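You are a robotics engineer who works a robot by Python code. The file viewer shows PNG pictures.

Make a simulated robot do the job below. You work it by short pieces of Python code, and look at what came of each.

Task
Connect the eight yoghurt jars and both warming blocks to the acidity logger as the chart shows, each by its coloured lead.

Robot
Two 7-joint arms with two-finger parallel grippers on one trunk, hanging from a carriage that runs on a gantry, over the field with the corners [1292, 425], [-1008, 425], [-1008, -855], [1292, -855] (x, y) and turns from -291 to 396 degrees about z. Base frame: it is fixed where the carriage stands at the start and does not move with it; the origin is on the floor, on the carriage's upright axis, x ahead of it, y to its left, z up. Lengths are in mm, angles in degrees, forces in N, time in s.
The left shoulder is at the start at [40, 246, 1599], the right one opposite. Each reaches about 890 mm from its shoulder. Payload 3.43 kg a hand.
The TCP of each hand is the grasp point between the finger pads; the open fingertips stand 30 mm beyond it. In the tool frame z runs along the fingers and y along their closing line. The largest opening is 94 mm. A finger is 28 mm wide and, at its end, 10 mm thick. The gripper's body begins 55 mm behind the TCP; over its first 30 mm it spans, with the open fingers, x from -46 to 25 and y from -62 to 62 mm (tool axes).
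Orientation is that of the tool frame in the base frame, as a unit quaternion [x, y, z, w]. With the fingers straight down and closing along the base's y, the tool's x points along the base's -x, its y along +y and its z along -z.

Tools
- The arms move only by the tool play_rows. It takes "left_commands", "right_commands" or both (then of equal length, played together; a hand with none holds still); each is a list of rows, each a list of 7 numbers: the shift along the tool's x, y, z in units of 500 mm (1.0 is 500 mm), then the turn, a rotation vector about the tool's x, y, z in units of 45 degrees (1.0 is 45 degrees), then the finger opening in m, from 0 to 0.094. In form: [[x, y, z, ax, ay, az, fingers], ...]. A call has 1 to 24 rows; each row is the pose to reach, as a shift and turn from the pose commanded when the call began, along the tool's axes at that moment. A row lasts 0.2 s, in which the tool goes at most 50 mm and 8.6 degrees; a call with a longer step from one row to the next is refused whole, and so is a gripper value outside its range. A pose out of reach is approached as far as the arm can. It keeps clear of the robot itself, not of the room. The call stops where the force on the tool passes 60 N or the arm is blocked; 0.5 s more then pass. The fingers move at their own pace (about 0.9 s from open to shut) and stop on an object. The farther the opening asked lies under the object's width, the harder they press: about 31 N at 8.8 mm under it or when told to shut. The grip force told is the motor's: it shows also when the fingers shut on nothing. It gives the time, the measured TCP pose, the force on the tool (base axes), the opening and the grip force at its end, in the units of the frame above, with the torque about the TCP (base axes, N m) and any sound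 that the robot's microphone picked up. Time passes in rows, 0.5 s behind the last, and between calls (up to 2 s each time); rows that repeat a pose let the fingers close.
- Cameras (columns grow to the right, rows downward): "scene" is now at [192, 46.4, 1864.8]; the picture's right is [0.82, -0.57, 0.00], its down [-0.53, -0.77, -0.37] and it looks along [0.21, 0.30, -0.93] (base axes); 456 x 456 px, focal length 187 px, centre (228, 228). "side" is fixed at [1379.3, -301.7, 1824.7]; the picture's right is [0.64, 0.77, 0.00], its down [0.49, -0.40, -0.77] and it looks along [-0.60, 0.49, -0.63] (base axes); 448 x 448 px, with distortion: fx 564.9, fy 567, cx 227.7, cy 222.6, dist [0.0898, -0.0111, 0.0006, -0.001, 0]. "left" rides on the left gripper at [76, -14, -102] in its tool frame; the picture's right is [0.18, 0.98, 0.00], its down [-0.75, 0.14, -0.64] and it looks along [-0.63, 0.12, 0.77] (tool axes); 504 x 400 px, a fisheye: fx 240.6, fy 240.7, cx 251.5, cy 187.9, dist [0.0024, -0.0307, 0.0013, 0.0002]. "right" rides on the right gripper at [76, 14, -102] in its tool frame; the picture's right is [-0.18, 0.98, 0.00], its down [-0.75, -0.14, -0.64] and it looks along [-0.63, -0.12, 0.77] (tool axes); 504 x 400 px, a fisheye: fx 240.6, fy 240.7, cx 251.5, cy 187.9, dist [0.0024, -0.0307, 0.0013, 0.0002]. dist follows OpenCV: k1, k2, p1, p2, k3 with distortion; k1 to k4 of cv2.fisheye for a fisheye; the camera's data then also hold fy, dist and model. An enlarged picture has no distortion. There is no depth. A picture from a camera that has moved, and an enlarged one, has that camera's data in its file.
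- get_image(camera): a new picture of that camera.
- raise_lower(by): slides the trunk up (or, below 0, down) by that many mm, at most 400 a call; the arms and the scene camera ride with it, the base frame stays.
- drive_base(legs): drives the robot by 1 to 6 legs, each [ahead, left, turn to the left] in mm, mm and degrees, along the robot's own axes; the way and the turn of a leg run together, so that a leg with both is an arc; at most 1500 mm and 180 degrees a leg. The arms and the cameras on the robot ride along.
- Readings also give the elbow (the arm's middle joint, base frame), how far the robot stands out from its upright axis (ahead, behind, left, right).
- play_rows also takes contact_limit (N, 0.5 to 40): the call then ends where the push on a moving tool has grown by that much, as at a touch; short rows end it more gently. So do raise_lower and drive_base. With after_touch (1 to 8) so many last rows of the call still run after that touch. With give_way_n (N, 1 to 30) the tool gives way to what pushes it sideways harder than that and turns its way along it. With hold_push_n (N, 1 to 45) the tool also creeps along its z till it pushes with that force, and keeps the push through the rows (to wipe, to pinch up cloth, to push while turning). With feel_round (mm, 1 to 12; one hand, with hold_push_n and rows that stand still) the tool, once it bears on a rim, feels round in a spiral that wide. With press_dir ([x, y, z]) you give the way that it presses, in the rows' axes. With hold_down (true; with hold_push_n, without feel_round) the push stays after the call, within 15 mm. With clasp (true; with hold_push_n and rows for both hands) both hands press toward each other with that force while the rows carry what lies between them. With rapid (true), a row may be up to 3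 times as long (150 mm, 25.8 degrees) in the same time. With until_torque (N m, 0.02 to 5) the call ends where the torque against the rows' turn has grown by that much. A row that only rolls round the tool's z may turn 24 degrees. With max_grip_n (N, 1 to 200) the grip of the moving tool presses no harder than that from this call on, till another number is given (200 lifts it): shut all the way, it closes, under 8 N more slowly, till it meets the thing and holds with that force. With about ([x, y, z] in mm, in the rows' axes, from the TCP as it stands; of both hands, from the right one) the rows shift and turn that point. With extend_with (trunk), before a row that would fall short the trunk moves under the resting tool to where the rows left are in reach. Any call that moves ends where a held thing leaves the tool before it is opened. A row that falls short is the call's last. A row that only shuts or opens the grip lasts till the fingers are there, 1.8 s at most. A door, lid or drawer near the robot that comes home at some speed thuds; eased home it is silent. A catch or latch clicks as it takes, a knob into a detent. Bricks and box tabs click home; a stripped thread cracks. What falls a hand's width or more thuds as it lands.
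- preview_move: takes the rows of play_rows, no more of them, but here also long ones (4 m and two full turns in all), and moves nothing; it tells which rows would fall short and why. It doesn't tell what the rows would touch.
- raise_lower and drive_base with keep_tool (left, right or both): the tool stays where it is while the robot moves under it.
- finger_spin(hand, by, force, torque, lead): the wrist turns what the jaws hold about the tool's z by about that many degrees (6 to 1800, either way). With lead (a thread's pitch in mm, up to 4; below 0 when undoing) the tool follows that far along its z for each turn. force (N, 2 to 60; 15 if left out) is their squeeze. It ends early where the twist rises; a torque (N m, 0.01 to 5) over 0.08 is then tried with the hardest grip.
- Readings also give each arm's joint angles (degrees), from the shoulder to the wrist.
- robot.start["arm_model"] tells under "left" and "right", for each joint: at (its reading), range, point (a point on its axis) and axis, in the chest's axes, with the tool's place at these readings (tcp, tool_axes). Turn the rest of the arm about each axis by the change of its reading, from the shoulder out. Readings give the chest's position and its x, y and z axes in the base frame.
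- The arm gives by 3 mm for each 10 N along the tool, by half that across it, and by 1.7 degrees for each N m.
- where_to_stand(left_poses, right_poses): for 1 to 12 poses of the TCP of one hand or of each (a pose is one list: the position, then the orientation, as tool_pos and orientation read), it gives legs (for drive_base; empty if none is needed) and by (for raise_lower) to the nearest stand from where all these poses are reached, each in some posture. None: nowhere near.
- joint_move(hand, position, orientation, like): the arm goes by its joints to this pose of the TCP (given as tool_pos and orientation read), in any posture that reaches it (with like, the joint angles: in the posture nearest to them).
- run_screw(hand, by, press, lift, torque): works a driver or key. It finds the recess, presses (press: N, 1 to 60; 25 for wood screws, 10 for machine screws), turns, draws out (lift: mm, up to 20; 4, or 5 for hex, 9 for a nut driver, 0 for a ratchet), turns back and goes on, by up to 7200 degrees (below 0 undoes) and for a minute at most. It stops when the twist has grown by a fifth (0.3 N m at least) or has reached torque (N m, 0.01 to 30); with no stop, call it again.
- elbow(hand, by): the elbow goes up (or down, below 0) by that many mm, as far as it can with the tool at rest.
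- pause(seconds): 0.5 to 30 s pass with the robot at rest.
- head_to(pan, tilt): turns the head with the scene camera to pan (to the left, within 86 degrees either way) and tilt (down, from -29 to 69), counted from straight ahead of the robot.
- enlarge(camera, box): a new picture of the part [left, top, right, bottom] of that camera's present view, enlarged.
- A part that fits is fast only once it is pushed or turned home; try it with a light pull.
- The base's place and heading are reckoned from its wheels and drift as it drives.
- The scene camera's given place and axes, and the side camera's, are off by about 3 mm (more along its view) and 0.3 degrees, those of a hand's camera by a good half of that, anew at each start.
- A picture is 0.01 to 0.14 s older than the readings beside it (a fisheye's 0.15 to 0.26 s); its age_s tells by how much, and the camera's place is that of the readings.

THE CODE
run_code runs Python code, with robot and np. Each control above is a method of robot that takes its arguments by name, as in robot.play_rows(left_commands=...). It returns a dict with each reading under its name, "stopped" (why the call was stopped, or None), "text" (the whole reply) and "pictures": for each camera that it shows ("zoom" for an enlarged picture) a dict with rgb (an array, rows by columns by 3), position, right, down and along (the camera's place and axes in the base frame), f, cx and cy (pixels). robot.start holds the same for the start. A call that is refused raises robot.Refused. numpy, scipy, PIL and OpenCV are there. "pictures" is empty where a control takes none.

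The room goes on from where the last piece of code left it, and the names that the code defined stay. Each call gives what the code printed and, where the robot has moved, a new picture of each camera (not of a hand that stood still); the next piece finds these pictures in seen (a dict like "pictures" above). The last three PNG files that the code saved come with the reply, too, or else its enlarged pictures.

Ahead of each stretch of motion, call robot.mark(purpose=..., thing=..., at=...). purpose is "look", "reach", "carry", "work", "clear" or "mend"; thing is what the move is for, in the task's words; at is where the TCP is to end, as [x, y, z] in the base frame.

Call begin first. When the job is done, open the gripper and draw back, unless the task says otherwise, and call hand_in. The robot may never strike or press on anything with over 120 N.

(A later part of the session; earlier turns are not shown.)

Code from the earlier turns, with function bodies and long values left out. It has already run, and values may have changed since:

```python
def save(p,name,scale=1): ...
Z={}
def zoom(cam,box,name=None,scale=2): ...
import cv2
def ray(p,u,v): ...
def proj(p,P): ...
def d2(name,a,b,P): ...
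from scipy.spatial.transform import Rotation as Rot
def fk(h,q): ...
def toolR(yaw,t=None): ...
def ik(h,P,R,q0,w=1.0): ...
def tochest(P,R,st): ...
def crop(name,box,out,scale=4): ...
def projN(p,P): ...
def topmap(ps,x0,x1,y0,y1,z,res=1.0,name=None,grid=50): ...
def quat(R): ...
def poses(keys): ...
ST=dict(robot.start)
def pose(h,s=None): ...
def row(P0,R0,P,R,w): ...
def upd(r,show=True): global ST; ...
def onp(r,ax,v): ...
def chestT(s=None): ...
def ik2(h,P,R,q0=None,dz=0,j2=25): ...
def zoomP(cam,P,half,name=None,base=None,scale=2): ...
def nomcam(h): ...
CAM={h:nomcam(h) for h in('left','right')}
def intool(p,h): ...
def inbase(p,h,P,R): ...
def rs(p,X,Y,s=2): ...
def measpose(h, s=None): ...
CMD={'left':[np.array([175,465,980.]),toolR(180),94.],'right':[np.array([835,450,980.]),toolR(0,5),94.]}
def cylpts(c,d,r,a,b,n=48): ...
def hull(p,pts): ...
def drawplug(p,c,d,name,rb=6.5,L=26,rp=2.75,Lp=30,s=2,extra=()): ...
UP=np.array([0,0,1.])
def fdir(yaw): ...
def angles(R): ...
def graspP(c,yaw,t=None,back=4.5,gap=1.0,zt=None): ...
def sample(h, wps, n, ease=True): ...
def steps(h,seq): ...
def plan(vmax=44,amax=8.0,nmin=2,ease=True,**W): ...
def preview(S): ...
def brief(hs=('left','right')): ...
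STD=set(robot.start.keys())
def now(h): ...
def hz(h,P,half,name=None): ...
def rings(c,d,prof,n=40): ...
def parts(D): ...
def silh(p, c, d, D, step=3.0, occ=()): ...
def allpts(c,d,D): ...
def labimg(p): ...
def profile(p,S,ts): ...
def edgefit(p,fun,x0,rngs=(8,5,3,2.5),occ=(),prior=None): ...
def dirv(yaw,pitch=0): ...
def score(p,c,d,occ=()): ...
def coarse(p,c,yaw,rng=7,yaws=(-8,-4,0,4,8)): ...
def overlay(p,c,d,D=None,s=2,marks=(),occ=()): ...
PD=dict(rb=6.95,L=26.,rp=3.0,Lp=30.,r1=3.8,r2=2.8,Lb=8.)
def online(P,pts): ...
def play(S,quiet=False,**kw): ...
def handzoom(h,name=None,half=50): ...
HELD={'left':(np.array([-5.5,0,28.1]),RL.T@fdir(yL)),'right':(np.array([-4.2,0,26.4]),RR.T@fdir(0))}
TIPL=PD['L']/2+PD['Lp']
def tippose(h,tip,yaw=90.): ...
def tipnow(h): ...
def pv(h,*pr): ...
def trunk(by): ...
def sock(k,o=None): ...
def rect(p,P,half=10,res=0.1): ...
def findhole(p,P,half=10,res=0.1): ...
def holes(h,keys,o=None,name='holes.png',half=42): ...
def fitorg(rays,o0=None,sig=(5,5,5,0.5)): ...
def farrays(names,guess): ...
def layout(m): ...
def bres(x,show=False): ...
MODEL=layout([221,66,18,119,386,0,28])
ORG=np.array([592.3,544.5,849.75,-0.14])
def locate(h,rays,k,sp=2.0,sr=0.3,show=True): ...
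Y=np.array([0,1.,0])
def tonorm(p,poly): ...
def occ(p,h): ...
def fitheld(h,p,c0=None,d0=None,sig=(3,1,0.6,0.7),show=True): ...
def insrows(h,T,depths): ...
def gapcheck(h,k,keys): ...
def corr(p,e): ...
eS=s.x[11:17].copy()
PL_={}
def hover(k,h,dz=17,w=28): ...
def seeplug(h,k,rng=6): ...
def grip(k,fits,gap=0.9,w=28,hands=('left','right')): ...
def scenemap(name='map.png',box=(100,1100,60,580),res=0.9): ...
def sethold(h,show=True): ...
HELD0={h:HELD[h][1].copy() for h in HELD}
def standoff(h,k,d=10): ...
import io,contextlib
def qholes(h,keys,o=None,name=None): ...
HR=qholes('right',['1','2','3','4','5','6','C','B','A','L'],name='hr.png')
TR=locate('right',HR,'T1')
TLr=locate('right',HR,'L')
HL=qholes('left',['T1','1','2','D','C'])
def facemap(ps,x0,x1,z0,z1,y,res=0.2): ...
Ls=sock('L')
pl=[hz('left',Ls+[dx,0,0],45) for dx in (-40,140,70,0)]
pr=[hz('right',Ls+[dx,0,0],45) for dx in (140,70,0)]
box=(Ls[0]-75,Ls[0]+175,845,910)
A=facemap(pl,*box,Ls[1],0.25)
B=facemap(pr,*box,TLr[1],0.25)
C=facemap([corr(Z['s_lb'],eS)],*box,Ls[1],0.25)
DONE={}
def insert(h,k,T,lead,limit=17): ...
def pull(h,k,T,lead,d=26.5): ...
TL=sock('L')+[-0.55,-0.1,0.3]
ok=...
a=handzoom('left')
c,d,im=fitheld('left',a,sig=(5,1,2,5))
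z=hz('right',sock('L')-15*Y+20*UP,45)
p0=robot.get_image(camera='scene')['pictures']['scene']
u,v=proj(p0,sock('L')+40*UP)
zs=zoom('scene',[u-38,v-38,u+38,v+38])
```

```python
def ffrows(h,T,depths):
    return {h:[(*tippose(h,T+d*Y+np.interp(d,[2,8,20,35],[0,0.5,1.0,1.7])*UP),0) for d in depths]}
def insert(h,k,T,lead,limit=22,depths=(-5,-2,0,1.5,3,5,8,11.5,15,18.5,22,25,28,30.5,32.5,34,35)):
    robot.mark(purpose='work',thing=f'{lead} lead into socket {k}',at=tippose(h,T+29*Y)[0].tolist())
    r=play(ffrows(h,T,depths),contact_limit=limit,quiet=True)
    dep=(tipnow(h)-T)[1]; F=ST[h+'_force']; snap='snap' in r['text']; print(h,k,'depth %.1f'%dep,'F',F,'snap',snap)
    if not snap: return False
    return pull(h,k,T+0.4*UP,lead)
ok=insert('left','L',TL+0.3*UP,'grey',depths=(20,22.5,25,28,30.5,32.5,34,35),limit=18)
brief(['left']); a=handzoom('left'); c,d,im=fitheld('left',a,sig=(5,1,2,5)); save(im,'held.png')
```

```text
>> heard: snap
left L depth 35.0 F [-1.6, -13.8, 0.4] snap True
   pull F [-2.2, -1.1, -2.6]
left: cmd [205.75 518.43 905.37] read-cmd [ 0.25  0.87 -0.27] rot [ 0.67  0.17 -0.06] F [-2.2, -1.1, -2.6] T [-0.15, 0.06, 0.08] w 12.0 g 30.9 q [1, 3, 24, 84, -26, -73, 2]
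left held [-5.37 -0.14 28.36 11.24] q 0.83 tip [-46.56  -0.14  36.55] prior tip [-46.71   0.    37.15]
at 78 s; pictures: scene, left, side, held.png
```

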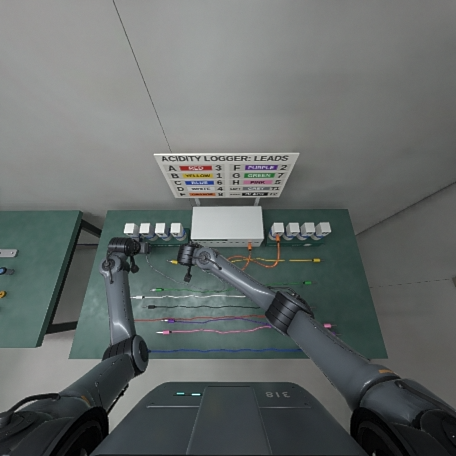

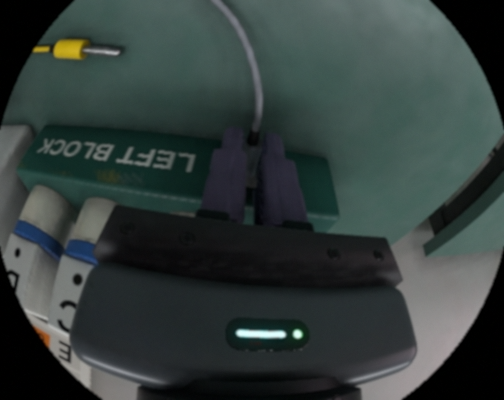

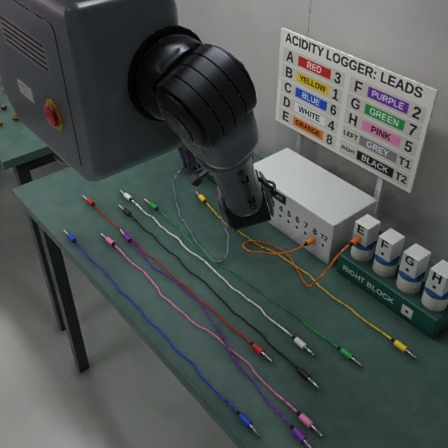

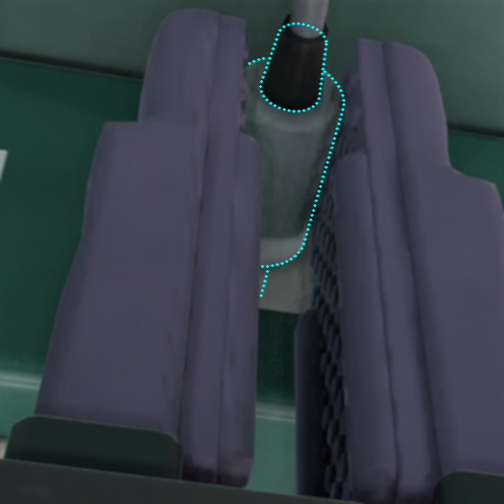

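```python
play({'left':[(*tippose('left',TL+25*Y+[-0.4,0,0.1]),0)]*2})
gapcheck('left','L',['T1','1','2','D','C']);
z=hz('right',sock('L')-15*Y+10*UP,42,'z')
```

```text
left: cmd [205.35 516.93 904.77] read-cmd [0.55 2.27 0.33] rot [ 0.99  0.03 -0.24] F [-0.4, 0.8, -3.3] T [-0.09, 0.0, 0.07] w 12.0 g 31.2 q [1, 3, 24, 84, -26, -73, 2]
left L at [205.57 543.89 877.2 ] shift [-0.73 -1.56 -0.55] sd [0.71 1.47 0.45] rot [-0.01 -0.11 -0.  ] res {'D': 0.03, 'C': 0.02}
left held [-5.36 -0.14 28.29 11.56] q 0.83 tip [-46.51  -0.14  36.7 ] prior tip [-46.71   0.    37.15]
gap [ 0.08  2.83 -1.12]
at 78 s; pictures: scene, side, held.png, z.png
```

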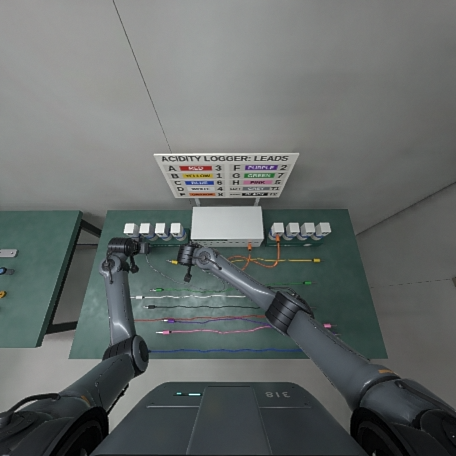

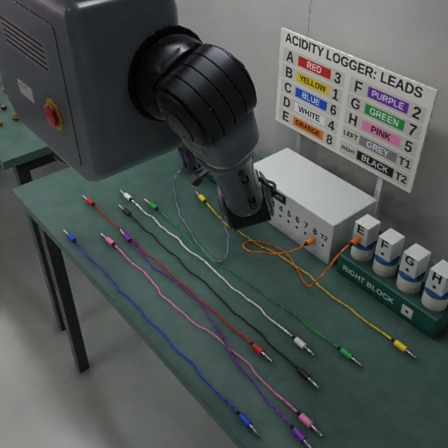

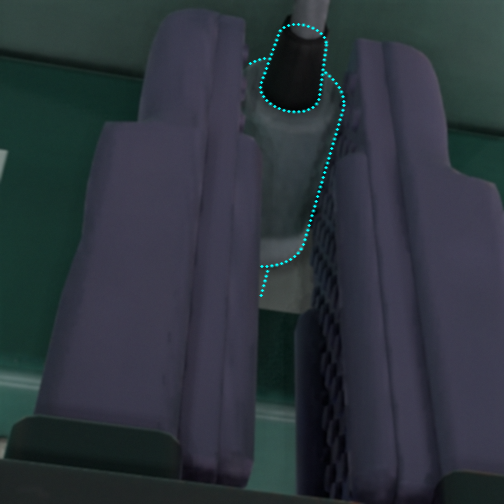

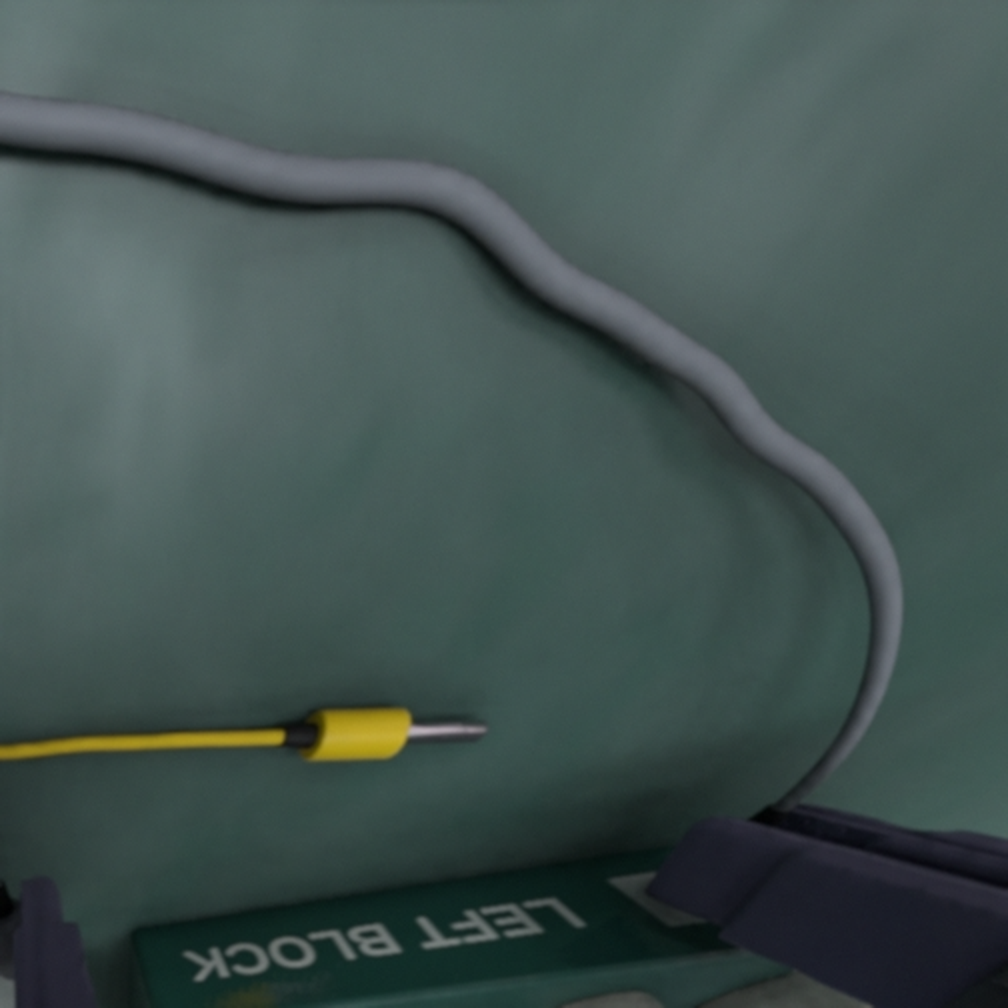

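```python
a=handzoom('left'); c,d,im=fitheld('left',a); q=intool(a,'left')
g=cv2.cvtColor(a['rgb'],cv2.COLOR_RGB2GRAY).astype(float); col=g[295:330,282:290].mean(1); j=np.argmin(np.diff(col)); v=295+j+.5; print(v)
o,dd=ray(q,286,v); n=np.array([-d[2],0,d[0]]); n=n if n[2]<0 else -n
tt=(13.9-(o-c)@n)/(dd@n); Pq=o+tt*dd; print('gap',(Pq-c)@d-13)
```

```text
left held [-5.4  -0.14 28.35 11.53] q 0.82 tip [-46.55  -0.14  36.75] prior tip [-46.71   0.    37.15]
311.5
gap -0.1043335934724201
at 78 s; pictures: 314_zoom.png
```

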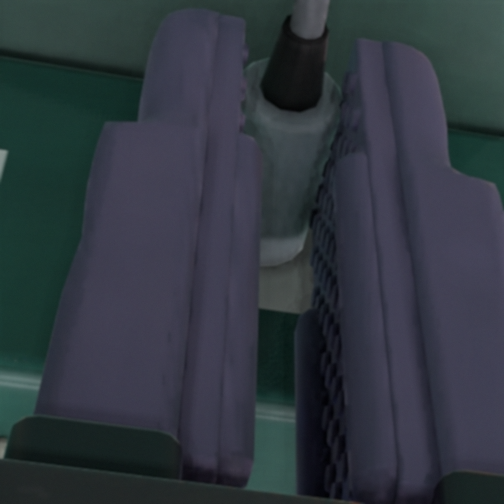

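```python
play({'left':[(*tippose('left',TL+23.3*Y+[-0.4,0,-0.6]),0)]})
def pull(h,k,T,lead,d=25.5):
    robot.mark(purpose='work',thing=f'{lead} lead in socket {k}, light pull',at=tippose(h,T+d*Y)[0].tolist())
    play(insrows(h,T,[29,d]),quiet=True); F=ST[h+'_force']; print('   pull F',F,'read-cmd',pose(h)[0]-CMD[h][0])
    DONE[k]=(h,T,F)
    return F[1]>1.5
def insert(h,k,T,lead,limit=22,depths=(-5,-2,0,1.5,3,5,8,11.5,15,18.5,22,25,28,30.5,32.5,34,35)):
    robot.mark(purpose='work',thing=f'{lead} lead into socket {k}',at=tippose(h,T+29*Y)[0].tolist())
    r=play(ffrows(h,T,depths),contact_limit=limit,quiet=True)
    dep=(tipnow(h)-T)[1]; F=ST[h+'_force']; snap='snap' in r['text']; print(h,k,'depth %.1f'%dep,'F',F,'snap',snap)
    if not snap: return False
    return pull(h,k,T,lead)
if ST['left_force'][1]>1.5:
    ok=insert('right','T1',TR,'grey')
    gapcheck('right','T1',['3','4','5','6','C','B','D']);
```

```text
left: cmd [205.35 515.23 904.07] read-cmd [0.85 5.67 1.83] rot [ 0.98  0.02 -0.16] F [-0.7, 4.5, -2.6] T [-0.05, -0.01, 0.05] w 12.0 g 31.1 q [1, 3, 24, 84, -26, -72, 2]
  >> heard: snap
right T1 depth 35.0 F [1.0, -14.3, 2.4] snap True
   pull F [-0.2, 3.4, 0.3] read-cmd [-0.41  3.16  1.98]
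right T1 at [457.37 542.59 899.32] shift [ 0.07 -2.24 -0.43] sd [0.42 0.21 0.21] rot [-0.01  0.02  0.01] res {'3': 0.01, '4': 0.01, 'C': 0.0}
right held [-6.04 -0.05 28.46 11.34] q 0.84 tip [-47.22  -0.05  36.72] prior tip [-46.77   0.    37.48]
gap [ 0.21 -0.07 -0.87]
at 83 s; pictures: scene, right, side, held.png
```

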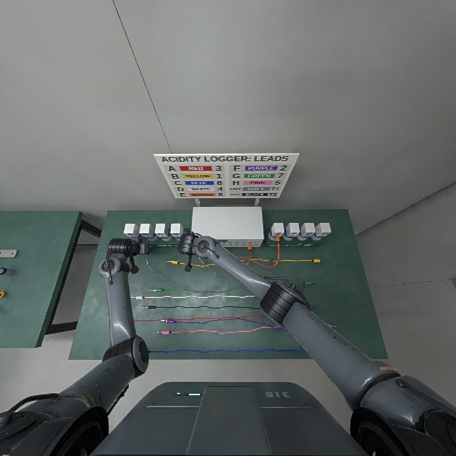

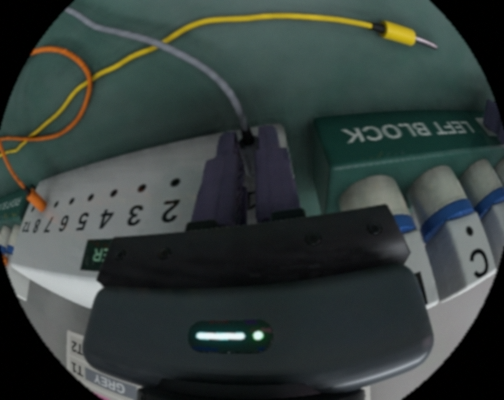

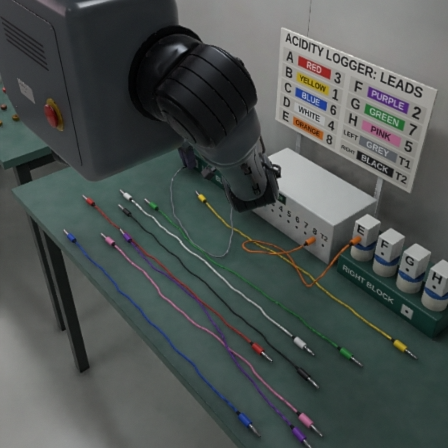

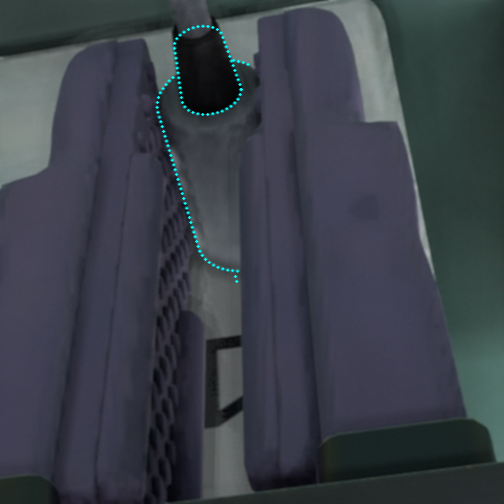

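```python
def release(lead,hands=('left','right'),w=22):
    robot.mark(purpose='clear',thing=lead+' lead',at=(CMD[hands[0]][0]+30*UP).tolist())
    play({h:[(CMD[h][0],CMD[h][1],w)] for h in hands},quiet=True); print('open',[(ST[h+'_width'],ST[h+'_force']) for h in hands])
    return all(ST[h+'_width']>w-2.5 for h in hands)
def away(h,k,zc=985,w=22,yaw1=None):
    P,R,_=CMD[h]; Ph,Rh,wh=hover(k,h); yaw=PL_[k,h][2]; yaw=yaw if yaw<270 else yaw-360
    A=P+[0,-8,30]; mid=A+(Ph-A)*0.3; mid[1]=min(mid[1],P[1]-40); mid[2]=max(zc,A[2]+10)
    late=A+(Ph-A)*0.85; late[2]=max(Ph[2]+55,mid[2]-45)
    return [(0.14,A,R,w),(0.42,mid,toolR(90+(yaw-90)*0.3),wh),(0.8,late,toolR(90+(yaw-90)*0.9),wh),(1,Ph,Rh,wh)]
def go(S,purpose,thing,at,**kw):
    t=preview(S); print(len(next(iter(S.values()))),'rows:',t)
    if not t.startswith('every'): return False
    robot.mark(purpose=purpose,thing=thing,at=[float(v) for v in at]); r=play(S,**kw); return not r['stopped']
S=plan(left=away('left','yellow',zc=955),right=away('right','yellow',zc=1000))
print(preview(S))
if release('grey'): go(S,'reach','yellow lead',S['left'][-1][0])
```

```text
every row is in reach
  >> left_mean force: [0.04, 0.89, -0.9] | right_mean force: [0.0, 1.92, -0.3]
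open [(22.2, [1.1, -1.2, 0.7]), (22.5, [-0.3, 0.1, 0.7])]
27 rows: every row is in reach
left: cmd [351.46 465.96 899.76] read-cmd [-0.26  1.94  0.44] rot [ 0.73 -0.07 -0.18] F [0.4, 1.1, 0.5] T [-0.01, -0.02, -0.03] w 28.4 g 0.1 q [-3, 12, -22, 91, 27, -85, 76]
right: cmd [1005.86  471.67  899.76] read-cmd [1.24 1.33 0.34] rot [-0.09 -0.17  0.22] F [0.5, -1.0, 0.8] T [-0.02, 0.0, 0.04] w 28.6 g 0.1 q [-3, 13, 7, 86, -13, -83, 96]
at 90 s; pictures: scene, right, left, side
```

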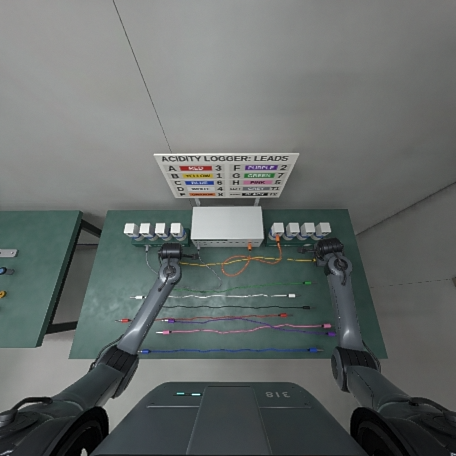

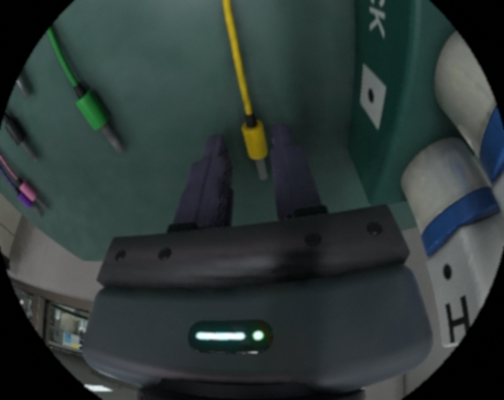

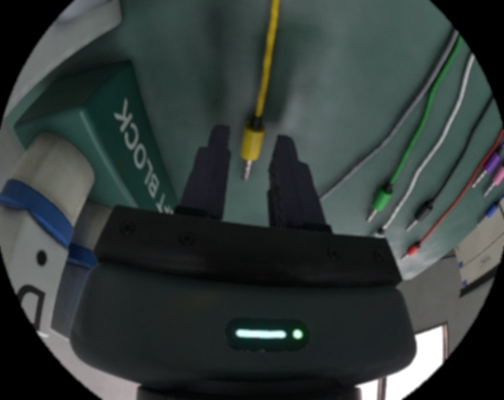

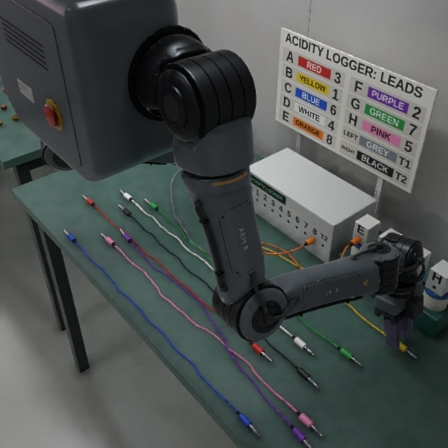

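```python
def play(S,quiet=False,**kw):
    n=len(next(iter(S.values()))); k=-(-n//24); cuts=np.linspace(0,n,k+1).round().astype(int)
    for a,b in zip(cuts[:-1],cuts[1:]):
        r=upd(robot.play_rows(**{h+'_commands':[row(CMD[h][0],CMD[h][1],*x) for x in s[a:b]] for h,s in S.items()},**kw),False)
        extra=[l for l in r['text'].split('\n') if l.split(':')[0] not in STD and 'joints allow' not in l and 'mean force' not in l]
        if extra: print('  >>',' | '.join(extra))
        for h,s in S.items():
            P,R=pose(h)
            if r['stopped'] or np.linalg.norm(P-s[b-1][0])>12:
                e,q=online(P,[CMD[h][0]]+[np.array(x[0],float) for x in s[a:b]])
                CMD[h]=[q if e<4 else P,s[b-1][1] if Rot.from_matrix(R.T@s[b-1][1]).magnitude()<0.06 else R,s[b-1][2]]; print('  cmd reset',h,round(e,1))
            else: CMD[h]=[np.array(s[b-1][0],float),s[b-1][1],s[b-1][2]]
        if r['stopped']: break
    if not quiet: brief(S.keys())
    return r
CMD['left'][1]=Rot.from_rotvec(np.radians([0.8,-0.05,-0.1])).as_matrix()@CMD['left'][1]; CMD['left'][0]=CMD['left'][0]+[0,1,0.5]
fl=seeplug('left','yellow'); fr=seeplug('right','yellow'); save(np.hstack([fl[2],fr[2]]),'fit.png')
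scenemap()
```

```text
left yellow fixed z [339.79 468.   170.81] 0.85 free z [339.22 468.04 855.87 170.83] 0.85
right yellow fixed z [1017.7   474.05   -0.62] 0.95 free z [1018.1   474.    856.03   -0.59] 0.97
at 90 s; pictures: fit.png, map.png
```

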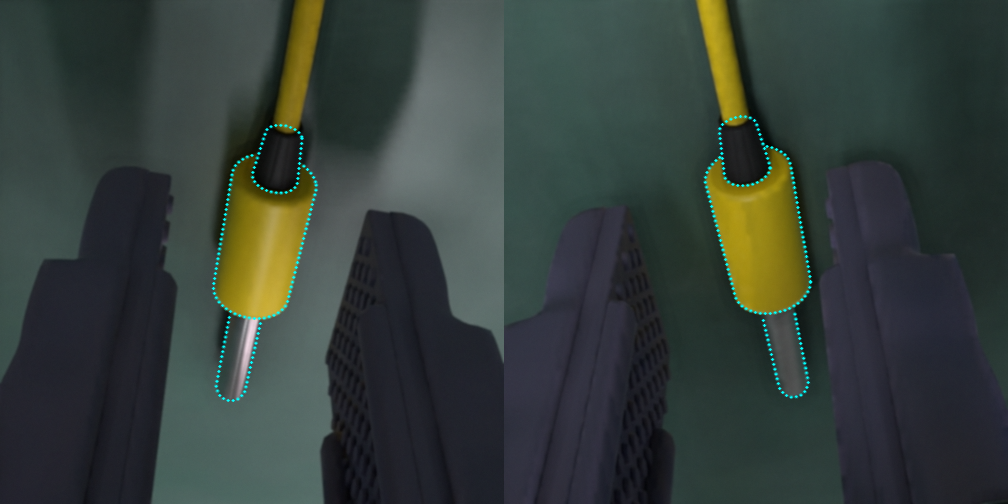

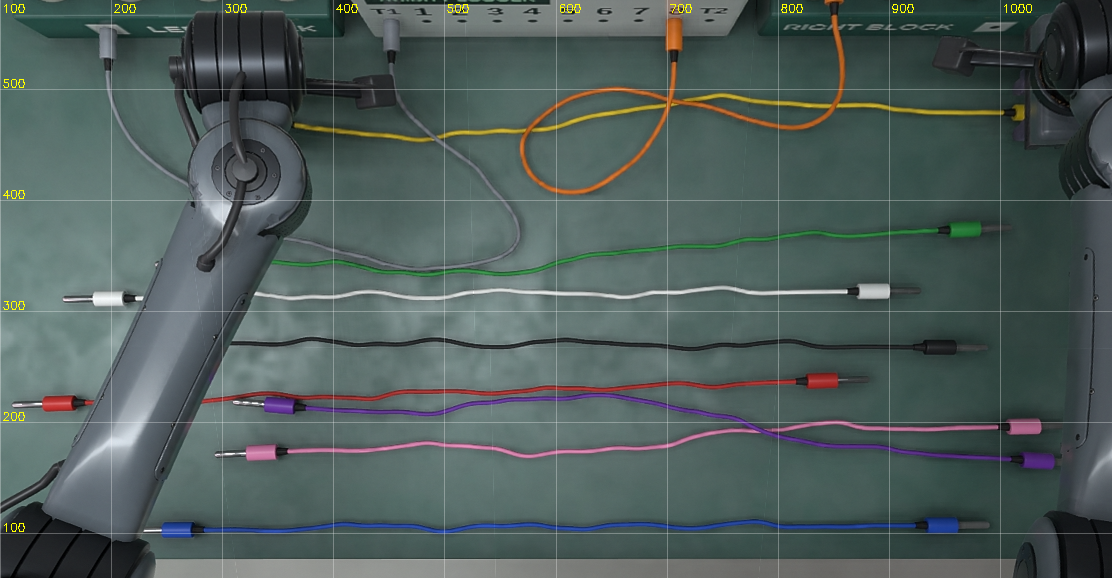

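```python
def grip(k,fits,gap=0.9,w=28,hands=('left','right')):
    W={}
    for h in hands:
        x=fits[h]; P=graspP(x[:2],x[3],gap=gap,zt=x[2]-7); R=toolR(x[3])
        W[h]=[(P+dz*UP,R,w) for dz in (10,4,1,0)]
        HELD0[h]=R.T@fdir(x[3]); HELD[h]=(R.T@(x[:3]-P)+[0,0,0.3],HELD0[h])
    robot.mark(purpose='reach',thing=k+' lead',at=W[hands[0]][-1][0].tolist())
    play(W,quiet=True); print('down',[ST[h+'_force'] for h in hands])
    if any(np.linalg.norm(ST[h+'_force'])>6 for h in hands): brief(); return False
    play({h:[(CMD[h][0],CMD[h][1],0)] for h in hands})
    ims=[sethold(h) for h in hands]; save(np.hstack(ims),'held.png')
    return all(11<ST[h+'_width']<13.6 for h in hands)
def span(S):
    b=lambda h,x: x[0]+x[1]@(HELD[h][0]-21*HELD[h][1])
    return np.array([np.linalg.norm(b('left',l)-b('right',r)) for l,r in zip([CMD['left']]+S['left'],[CMD['right']]+S['right'])])
ok=grip('yellow',{'left':fl[1],'right':fr[1]})
Pl,Rl=standoff('left','B'); Pr,Rr=standoff('right','1')
L0,R0=CMD['left'],CMD['right']
S=plan(vmax=40,left=[(0.1,L0[0]+[1,-8,18],L0[1],0),(0.3,[335,432,912],toolR(172),0),(0.55,[285,430,945],toolR(140),0),(0.85,Pl+[2,-25,0],Rl,0),(1,Pl,Rl,0)],
       right=[(0.1,R0[0]+[-4,-14,18],R0[1],0),(0.3,[960,385,910],toolR(5),0),(0.55,[740,362,925],toolR(50),0),(0.75,[570,395,955],toolR(82),0),(0.9,Pr+[12,-22,14],Rr,0),(1,Pr,Rr,0)])
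print(span(S).round())
if ok: go(S,'carry','yellow lead',Pl)
```

```text
down [[0.5, -0.3, 0.2], [0.1, -0.4, -0.3]]
left: cmd [349.82 466.33 882.02] read-cmd [-0.72  0.67  0.28] rot [0.34 0.3  0.14] F [0.0, -0.3, 0.9] T [0.0, -0.01, -0.01] w 12.2 g 31.0 q [-2, 10, -22, 87, 27, -83, 77]
right: cmd [1007.37  474.11  882.18] read-cmd [0.33 1.99 0.72] rot [-0.16 -0.17 -0.12] F [0.4, 0.5, 0.0] T [0.0, 0.02, 0.01] w 12.4 g 30.5 q [-2, 14, 6, 82, -12, -80, 97]
left held [-3.92 -0.18 26.89 11.74] q 0.81 tip [-45.04  -0.18  35.44] prior tip [-46.15   0.    36.85]
right held [-4.95 -0.02 27.76 11.44] q 0.90 tip [-46.12  -0.02  36.09] prior tip [-46.15   0.    36.85]
[636. 635. 635. 634. 632. 631. 629. 627. 624. 620. 616. 610. 603. 591. 572. 548. 522. 494. 467. 443. 420. 396. 373. 353. 335. 321. 308. 294. 281. 272. 266.
 263. 260. 259. 258. 258.]
35 rows: every row is in reach
left: cmd [238.55 502.18 994.34] read-cmd [0.45 0.72 1.26] rot [0.25 0.06 0.25] F [0.1, -0.4, -0.3] T [-0.04, 0.01, 0.03] w 12.2 g 31.7 q [-1, -6, 26, 104, -23, -89, -3]
right: cmd [487.   483.08 926.06] read-cmd [ 0.6  -2.18 -0.36] rot [-0.14 -0.16 -0.02] F [0.2, 0.3, -0.5] T [0.0, 0.0, -0.01] w 12.4 g 31.2 q [23, -6, -57, 66, -27, -76, 82]
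at 101 s; pictures: scene, right, left, side, held.png
```

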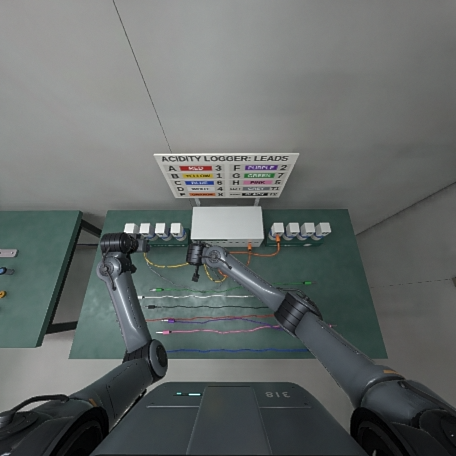

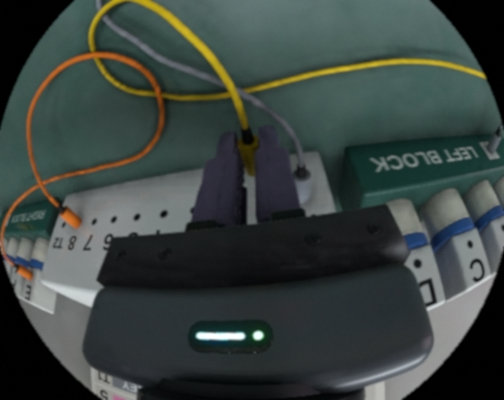

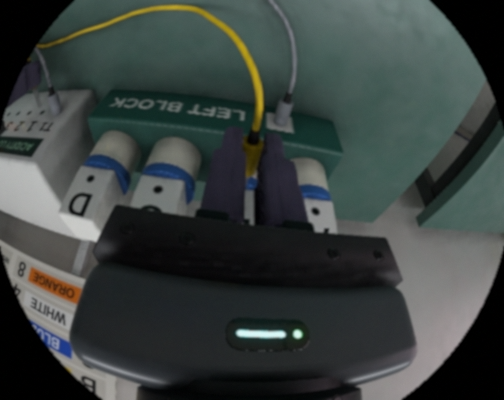

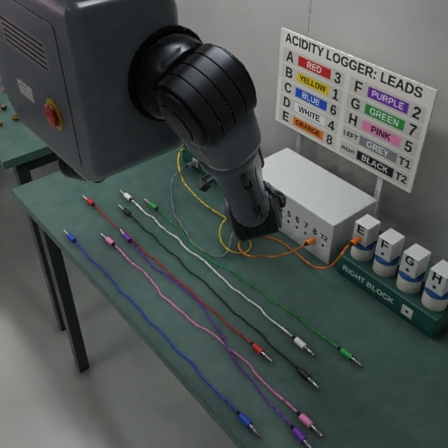

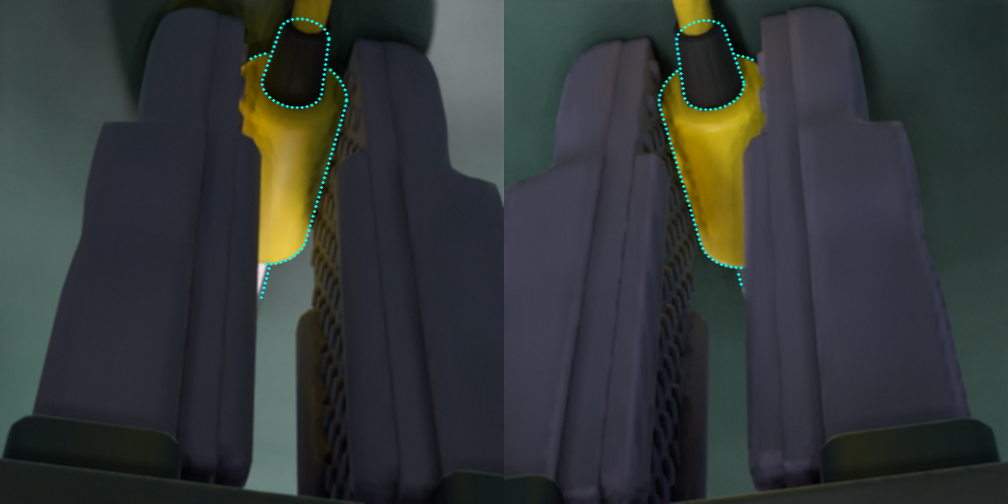

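```python
HPRI={h:np.array([-5.0,0,28.1]) for h in HELD}
def sethold(h,show=True):
    p=handzoom(h); d0=HELD0[h]; c,d,im=fitheld(h,p,c0=HPRI[h],d0=d0,show=False)
    C=CAM[h][0]; n=np.array([-d0[2],0,d0[0]]); n=n if n[2]<0 else -n
    fr=c+13*d; v=(fr-C)/np.linalg.norm(fr-C); dh=(HPRI[h]-fr)@n
    fr=fr+v*(0.65*dh/(v@n)); fr[1]=0
    t=np.degrees(np.arctan2(d[2],-d[0])-np.arctan2(d0[2],-d0[0]))
    HELD[h]=(fr-13*d0-0.3*n,d0)
    if show: print(h,'held fit',c,'pitch off %.1f height off %.1f'%(t,-dh),'-> tip',HELD[h][0]+TIPL*d0)
    return im
def visible(h,keys=None,maxd=420):
    P,R=CMD[h][:2]; C=P+R@CAM[h][0]; out=[]
    for k in (keys or MODEL):
        if k in USED: continue
        v=R.T@(sock(k)-C); dist=np.linalg.norm(v)
        if dist>maxd: continue
        u,vv=proj(inbase(robot.start['pictures'][h],h,P,R),sock(k))
        if np.hypot(u-252,vv-188)>240 or vv<10 or vv>390: continue
        out.append((dist,k))
    return [k for _,k in sorted(out)]
USED={'8','E','L','T1'}
def aim(h,k,name=None):
    H=qholes(h,[j for j in visible(h) if j!=k][:10],name=name)
    T=locate(h,H,k) if H else None
    im=sethold(h)
    if T is not None: print('   err',T-tipnow(h))
    return T
TL=aim('left','B','hl.png'); TR=aim('right','1','hr.png')
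```

```text
left B at [238.22 561.58 969.15] shift [-1.12 -1.78  0.4 ] sd [0.13 0.23 0.18] rot [-0.08 -0.13  0.02] res {'C': 0.01, 'A': 0.02, 'D': 0.04, '1': 0.14, '2': 0.09}
left held fit [-4.62 -0.1  27.98] pitch off -0.9 height off 0.2 -> tip [-45.82  -0.    36.99]
   err [-0.32  6.89  1.47]
right 1 at [486.2  545.18 899.54] shift [-1.1   0.43 -0.21] sd [0.17 0.19 0.1 ] rot [0.02 0.13 0.05] res {'D': 0.04, '4': 0.03, '5': 0.06, 'C': 0.04, '6': 0.02, '7': 0.05, 'T2': 0.07}
right held fit [-5.46 -0.06 28.84] pitch off 0.0 height off -0.6 -> tip [-46.14  -0.    37.37]
   err [-0.8   9.2   0.45]
at 101 s; pictures: hl.png, hr.png
```

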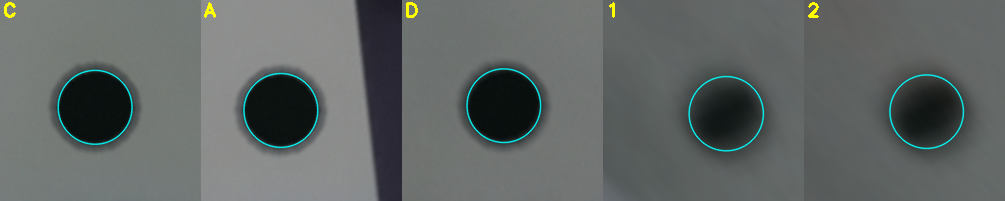

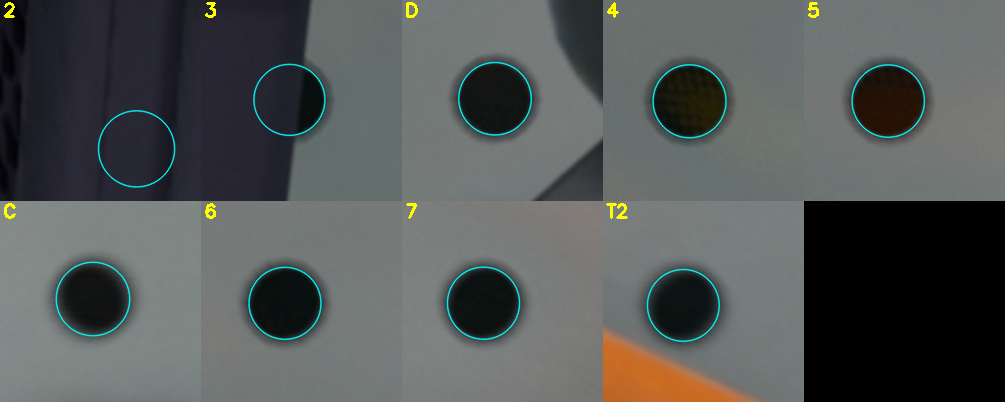

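```python
ok=insert('left','B',TL,'yellow')
if ok: ok=insert('right','1',TR,'yellow')
brief()
```

```text
>> heard: snap
left B depth 35.0 F [1.0, -9.7, 0.9] snap True
   pull F [-1.5, 7.8, -3.6] read-cmd [0.18 4.93 0.89]
  >> heard: snap
right 1 depth 35.0 F [2.5, -12.1, 3.9] snap True
   pull F [-0.7, 6.6, -2.4] read-cmd [-0.2   3.52  1.39]
left: cmd [238.22 534.57 995.81] read-cmd [0.48 3.63 0.99] rot [0.34 0.16 0.02] F [0.4, 1.3, -2.0] T [0.01, -0.02, -0.01] w 12.2 g 30.9 q [4, -3, 24, 98, -22, -89, -2]
right: cmd [486.2  517.78 926.51] read-cmd [-0.2   3.52  1.39] rot [ 0.02  0.02 -0.16] F [-0.7, 6.6, -2.4] T [0.05, 0.0, 0.05] w 12.4 g 31.0 q [28, -9, -54, 58, -26, -73, 79]
at 110 s; pictures: scene, right, left, side
```

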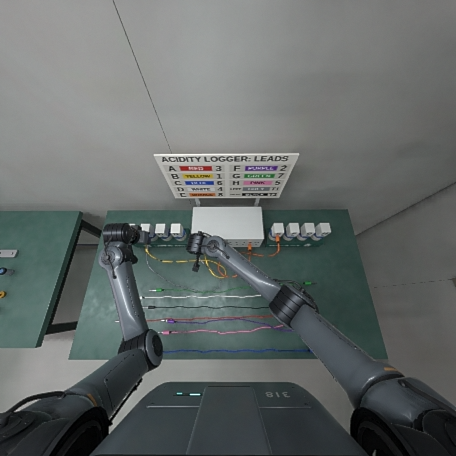

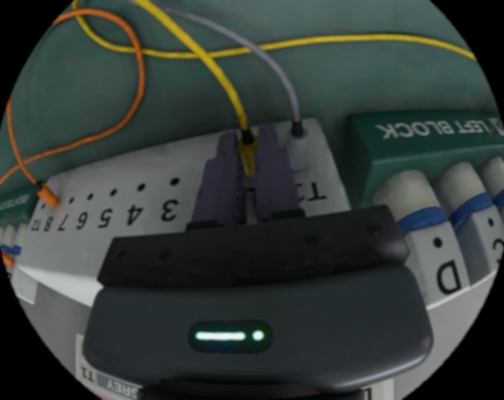

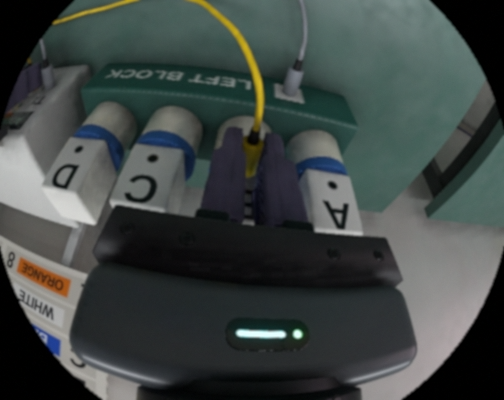

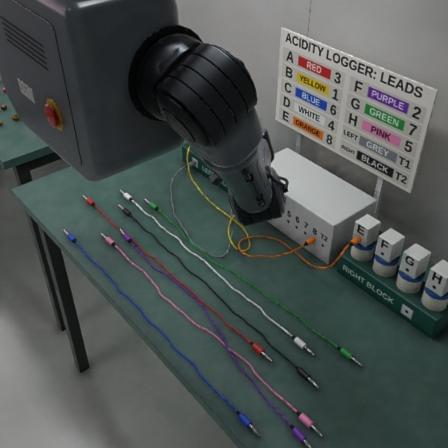

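```python
def gapcheck(h,k):
    P,R=CMD[h][:2]; Pm=pose(h)[0]; dy=P[1]-Pm[1]
    H=qholes(h,[j for j in visible(h) if j!=k][:8],o=ORG+[0,dy,0,0])
    Tk=locate(h,H,k,sp=5); a=handzoom(h); c,d,im=fitheld(h,a,show=False); fr=P+R@(HELD[h][0]+13*HELD[h][1])
    print(h,k,'gap',Tk-fr,'by fit',Tk-(P+R@(c+13*d)),c); return im
save(np.hstack([gapcheck('left','B'),gapcheck('right','1')]),'held.png')
```

```text
left B at [238.01 559.44 969.3 ] shift [-1.34 -3.93  0.55] sd [0.16 0.19 0.18] rot [-0.02 -0.13  0.07] res {'C': 0.01, 'A': 0.01, 'D': 0.01}
left B gap [-0.21  1.35  0.14] by fit [-0.24  1.34 -0.21] [-4.77 -0.02 28.17]
right 1 at [486.45 541.57 899.38] shift [-0.85 -3.19 -0.37] sd [0.16 0.17 0.11] rot [0.02 0.18 0.1 ] res {'D': 0.03, '3': 0.03, '4': 0.02, '5': 0.04, 'C': 0.03, '6': 0.05, '7': 0.04}
right 1 gap [ 0.25 -0.12 -0.17] by fit [ 0.14 -0.56 -0.37] [-5.5  -0.11 28.65]
at 110 s; pictures: held.png
```

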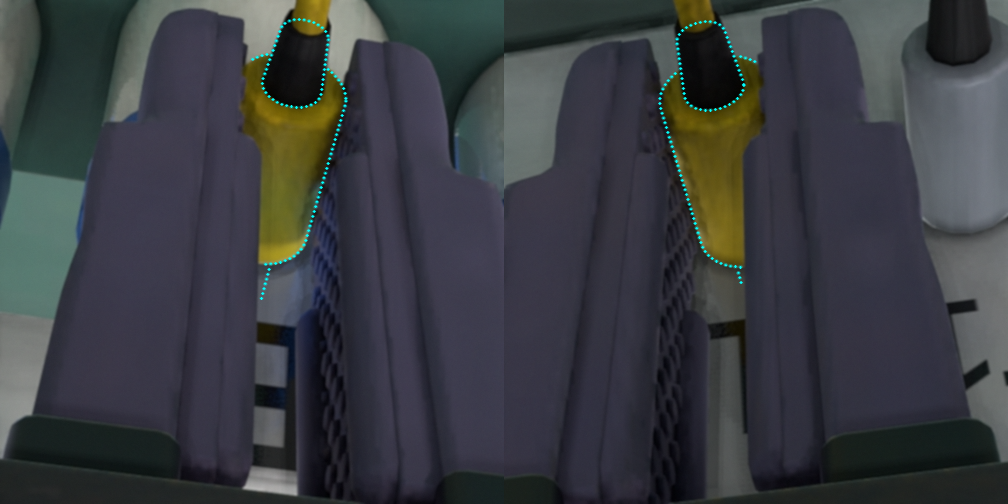

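```python
robot.mark(purpose='mend',thing='yellow lead in jar B',at=tippose('left',TL+29*Y)[0].tolist())
S=ffrows('left',TL,[28,30.5,32.5,34,35,36]); S.update(insrows('right',TR,[28,28.8,28.8,28.8,28.8,28.8]))
r=play(S)
save(np.hstack([gapcheck('left','B'),gapcheck('right','1')]),'held.png')
```

```text
left: cmd [238.22 545.07 997.51] read-cmd [ 1.08 -3.77 -0.01] rot [-0.89  0.06  0.17] F [0.7, -12.9, -0.3] T [-0.27, -0.02, -0.08] w 12.2 g 31.1 q [5, -3, 24, 97, -22, -90, -2]
right: cmd [486.2  521.08 926.51] read-cmd [0.6  0.52 1.29] rot [ 0.34  0.02 -0.16] F [0.1, 5.6, 2.8] T [0.23, -0.01, 0.0] w 12.4 g 30.9 q [28, -9, -54, 58, -26, -73, 79]
left B at [238.07 568.93 970.62] shift [-1.27  5.57  1.87] sd [0.16 0.19 0.18] rot [ 0.04 -0.05  0.08] res {'C': 0.0, 'A': 0.01, 'D': 0.01}
left B gap [-0.15  0.34 -0.23] by fit [-0.17  0.34 -0.54] [-4.76 -0.02 28.19]
right 1 at [486.56 545.11 899.41] shift [-0.74  0.36 -0.34] sd [0.16 0.19 0.12] rot [-0.01  0.07  0.09] res {'D': 0.01, '3': 0.05, '4': 0.01, '5': 0.04, '6': 0.03, '7': 0.03}
right 1 gap [ 0.36  0.13 -0.13] by fit [ 0.23 -0.35 -0.29] [-5.53 -0.12 28.72]
at 111 s; pictures: scene, side, held.png
```

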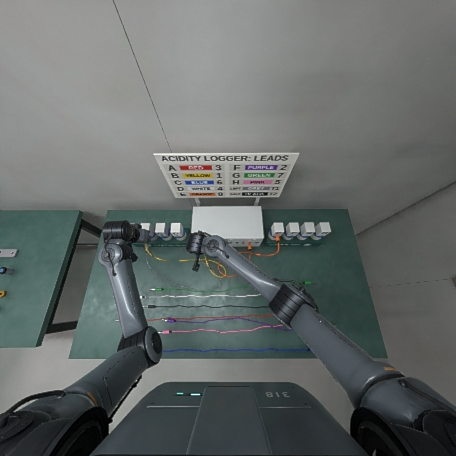

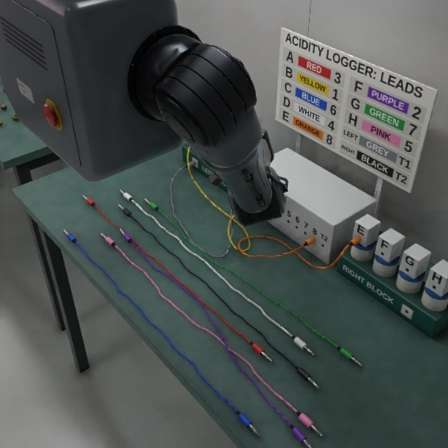

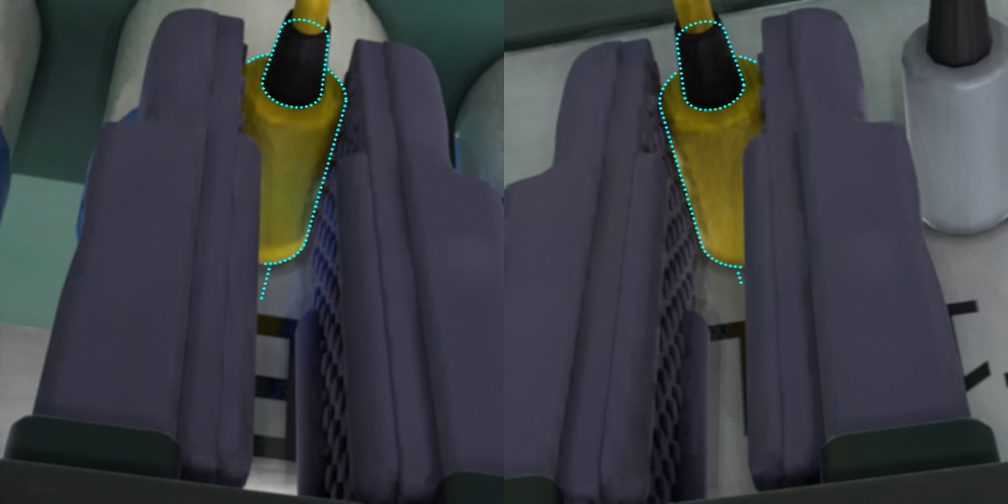

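```python
r=upd(robot.pause(seconds=0.5))
save(np.hstack([gapcheck('left','B'),gapcheck('right','1')]),'held.png')
```

```text
time_s: 111.3
left_tool_pos: [239.3, 541.3, 997.5]
left_orientation: [0.705, -0.703, -0.069, -0.069]
left_force: [0.3, -12.6, -0.7]
left_mean force: [0.5, -12.31, -0.25]
left_wrist_torque: [-0.26, -0.01, -0.07]
left_width: 12.2
left_grasp_force: 31.2
left_joint angles: [4.9, -2.6, 23.5, 96.7, -21.5, -89.8, -1.8]
left_elbow: [352.6, 167.6, 1150.1]
right_tool_pos: [486.8, 521.6, 927.8]
right_orientation: [-0.702, 0.704, 0.076, 0.076]
right_force: [-0.4, 6.0, 1.3]
right_mean force: [0.17, 4.92, 2.11]
right_wrist_torque: [0.18, 0.0, 0.0]
right_width: 12.4
right_grasp_force: 31.0
right_joint angles: [27.9, -9.0, -54.3, 58.0, -25.8, -72.7, 79.1]
right_elbow: [764.9, 280.0, 1202.6]
trunk travel left (down, up): [-638.0, 143.0]
robot x, y, heading: [595.2, 70.2, 90.1]
stands out: [504.0, 94.0, 408.0, 312.0]
chest position: [597.9, 67.0, 1485.2]
chest axes: [[0.0027, 1.0, -0.001], [-1.0, 0.0027, 0.0], [0.0, 0.001, 1.0]]
head pan, tilt: [0.1, 68.0]
left B at [238.08 567.86 970.61] shift [-1.26  4.5   1.86] sd [0.16 0.18 0.18] rot [ 0.04 -0.05  0.09] res {'C': 0.01, 'A': 0.0, 'D': 0.01}
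left B gap [-0.14 -0.72 -0.24] by fit [-0.15 -0.73 -0.46] [-4.75 -0.01 28.24]
right 1 at [486.54 545.17 899.41] shift [-0.76  0.41 -0.34] sd [0.15 0.19 0.12] rot [0.05 0.06 0.08] res {'D': 0.02, '3': 0.05, '4': 0.02, '5': 0.07, '6': 0.04, '7': 0.1, 'T2': 0.19}
right 1 gap [ 0.34  0.18 -0.13] by fit [ 0.22 -0.29 -0.27] [-5.53 -0.12 28.73]
at 111 s; pictures: scene, side, held.png
```

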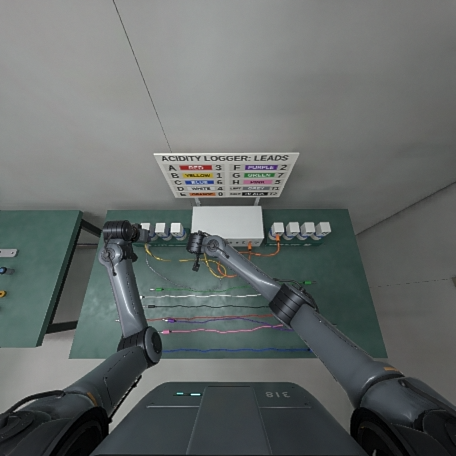

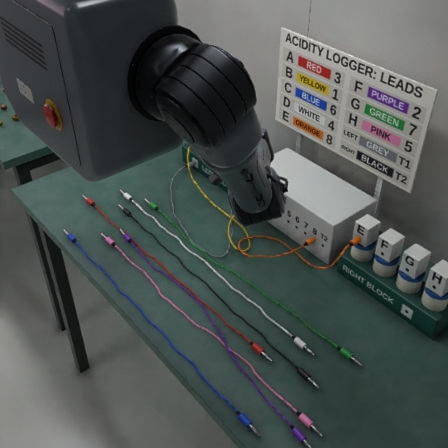

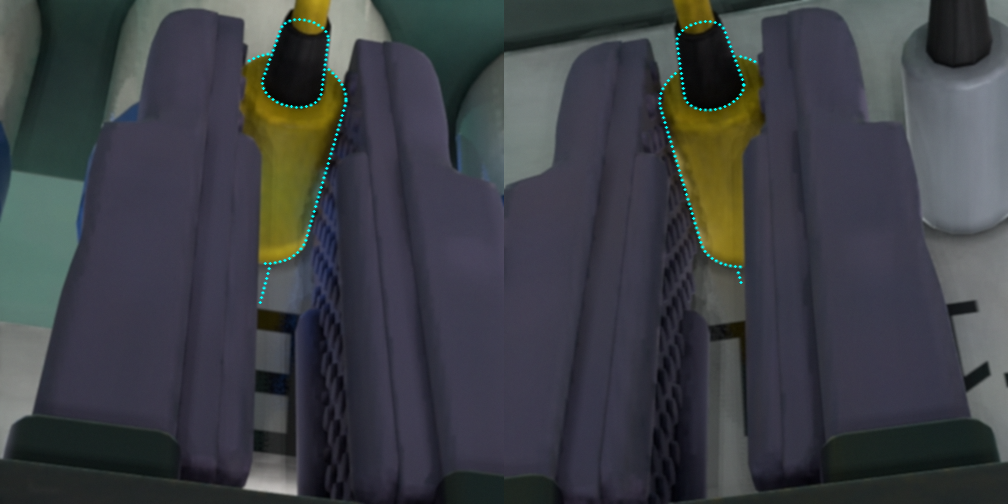

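```python
robot.mark(purpose='work',thing='yellow lead in jar B, light pull',at=tippose('left',TL+28*Y)[0].tolist())
S=insrows('left',TL+0.2*UP,[31,28,28,28]); S.update(insrows('right',TR+0.4*UP,[30.5,31.5,31.5,31.5]))
r=play(S); print([l for l in r['text'].split('\n') if 'mean' in l])
save(np.hstack([gapcheck('left','B'),gapcheck('right','1')]),'held.png')
def seated(h,k,others=None):
    H=qholes(h,[j for j in visible(h) if j!=k][:8],o=ORG+[0,CMD[h][0][1]-pose(h)[0][1],0,0]); Tk=locate(h,H,k,sp=5,show=False)
    p=hz(h,Tk-15*Y,42); D=dict(PD,Lp=0.1)
    x,q=edgefit(p,lambda x:(Tk+[x[1],-13-x[0],0],Y,PD),[0,0],rngs=(8,5,3,2.5),occ=[hull(p,rings(Tk-13*Y,Y,[(13,3.6),(43,3.6)])).astype(np.float32)])
    print(k,'gap %.2f side %.2f q %.2f'%(*x,q)); return overlay(p,Tk+[x[1],-13-x[0],0],Y,s=1)
save(np.hstack([seated('left','L'),seated('right','T1'),seated('right','8')]),'seat.png')
```

```text
left: cmd [238.22 537.07 996.01] read-cmd [0.68 2.13 1.59] rot [ 0.34  0.18 -0.14] F [-2.2, 7.7, -6.1] T [-0.02, 0.01, 0.09] w 12.2 g 30.7 q [4, -3, 24, 97, -22, -89, -2]
right: cmd [486.2  523.78 926.91] read-cmd [ 0.6  -1.88  1.29] rot [-0.23 -0.25  0.06] F [1.1, -4.9, 3.2] T [-0.06, -0.01, -0.06] w 12.4 g 30.9 q [28, -9, -54, 58, -26, -73, 79]
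['left_mean force: [-1.44, 7.42, -5.2]', 'right_mean force: [0.38, -5.99, 2.47]']
left B at [238.08 559.82 969.43] shift [-1.26 -3.54  0.68] sd [0.16 0.19 0.18] rot [-0.01 -0.12  0.04] res {'C': 0.02, 'A': 0.01, 'D': 0.02}
left B gap [-0.14 -0.76  0.08] by fit [-0.15 -0.84 -0.1 ] [-4.81 -0.01 28.3 ]
right 1 at [486.38 547.56 899.77] shift [-0.92  2.8   0.02] sd [0.16 0.2  0.12] rot [0.05 0.21 0.04] res {'D': 0.01, '3': 0.04, '4': 0.04, '5': 0.08, '6': 0.06, '7': 0.03}
right 1 gap [ 0.18 -0.12 -0.17] by fit [ 0.06 -0.58 -0.33] [-5.51 -0.12 28.71]
L gap -0.08 side -0.17 q 0.93
T1 gap -0.21 side 0.02 q 0.78
8 gap 0.03 side -0.51 q 0.96
at 112 s; pictures: scene, side, held.png, seat.png
```

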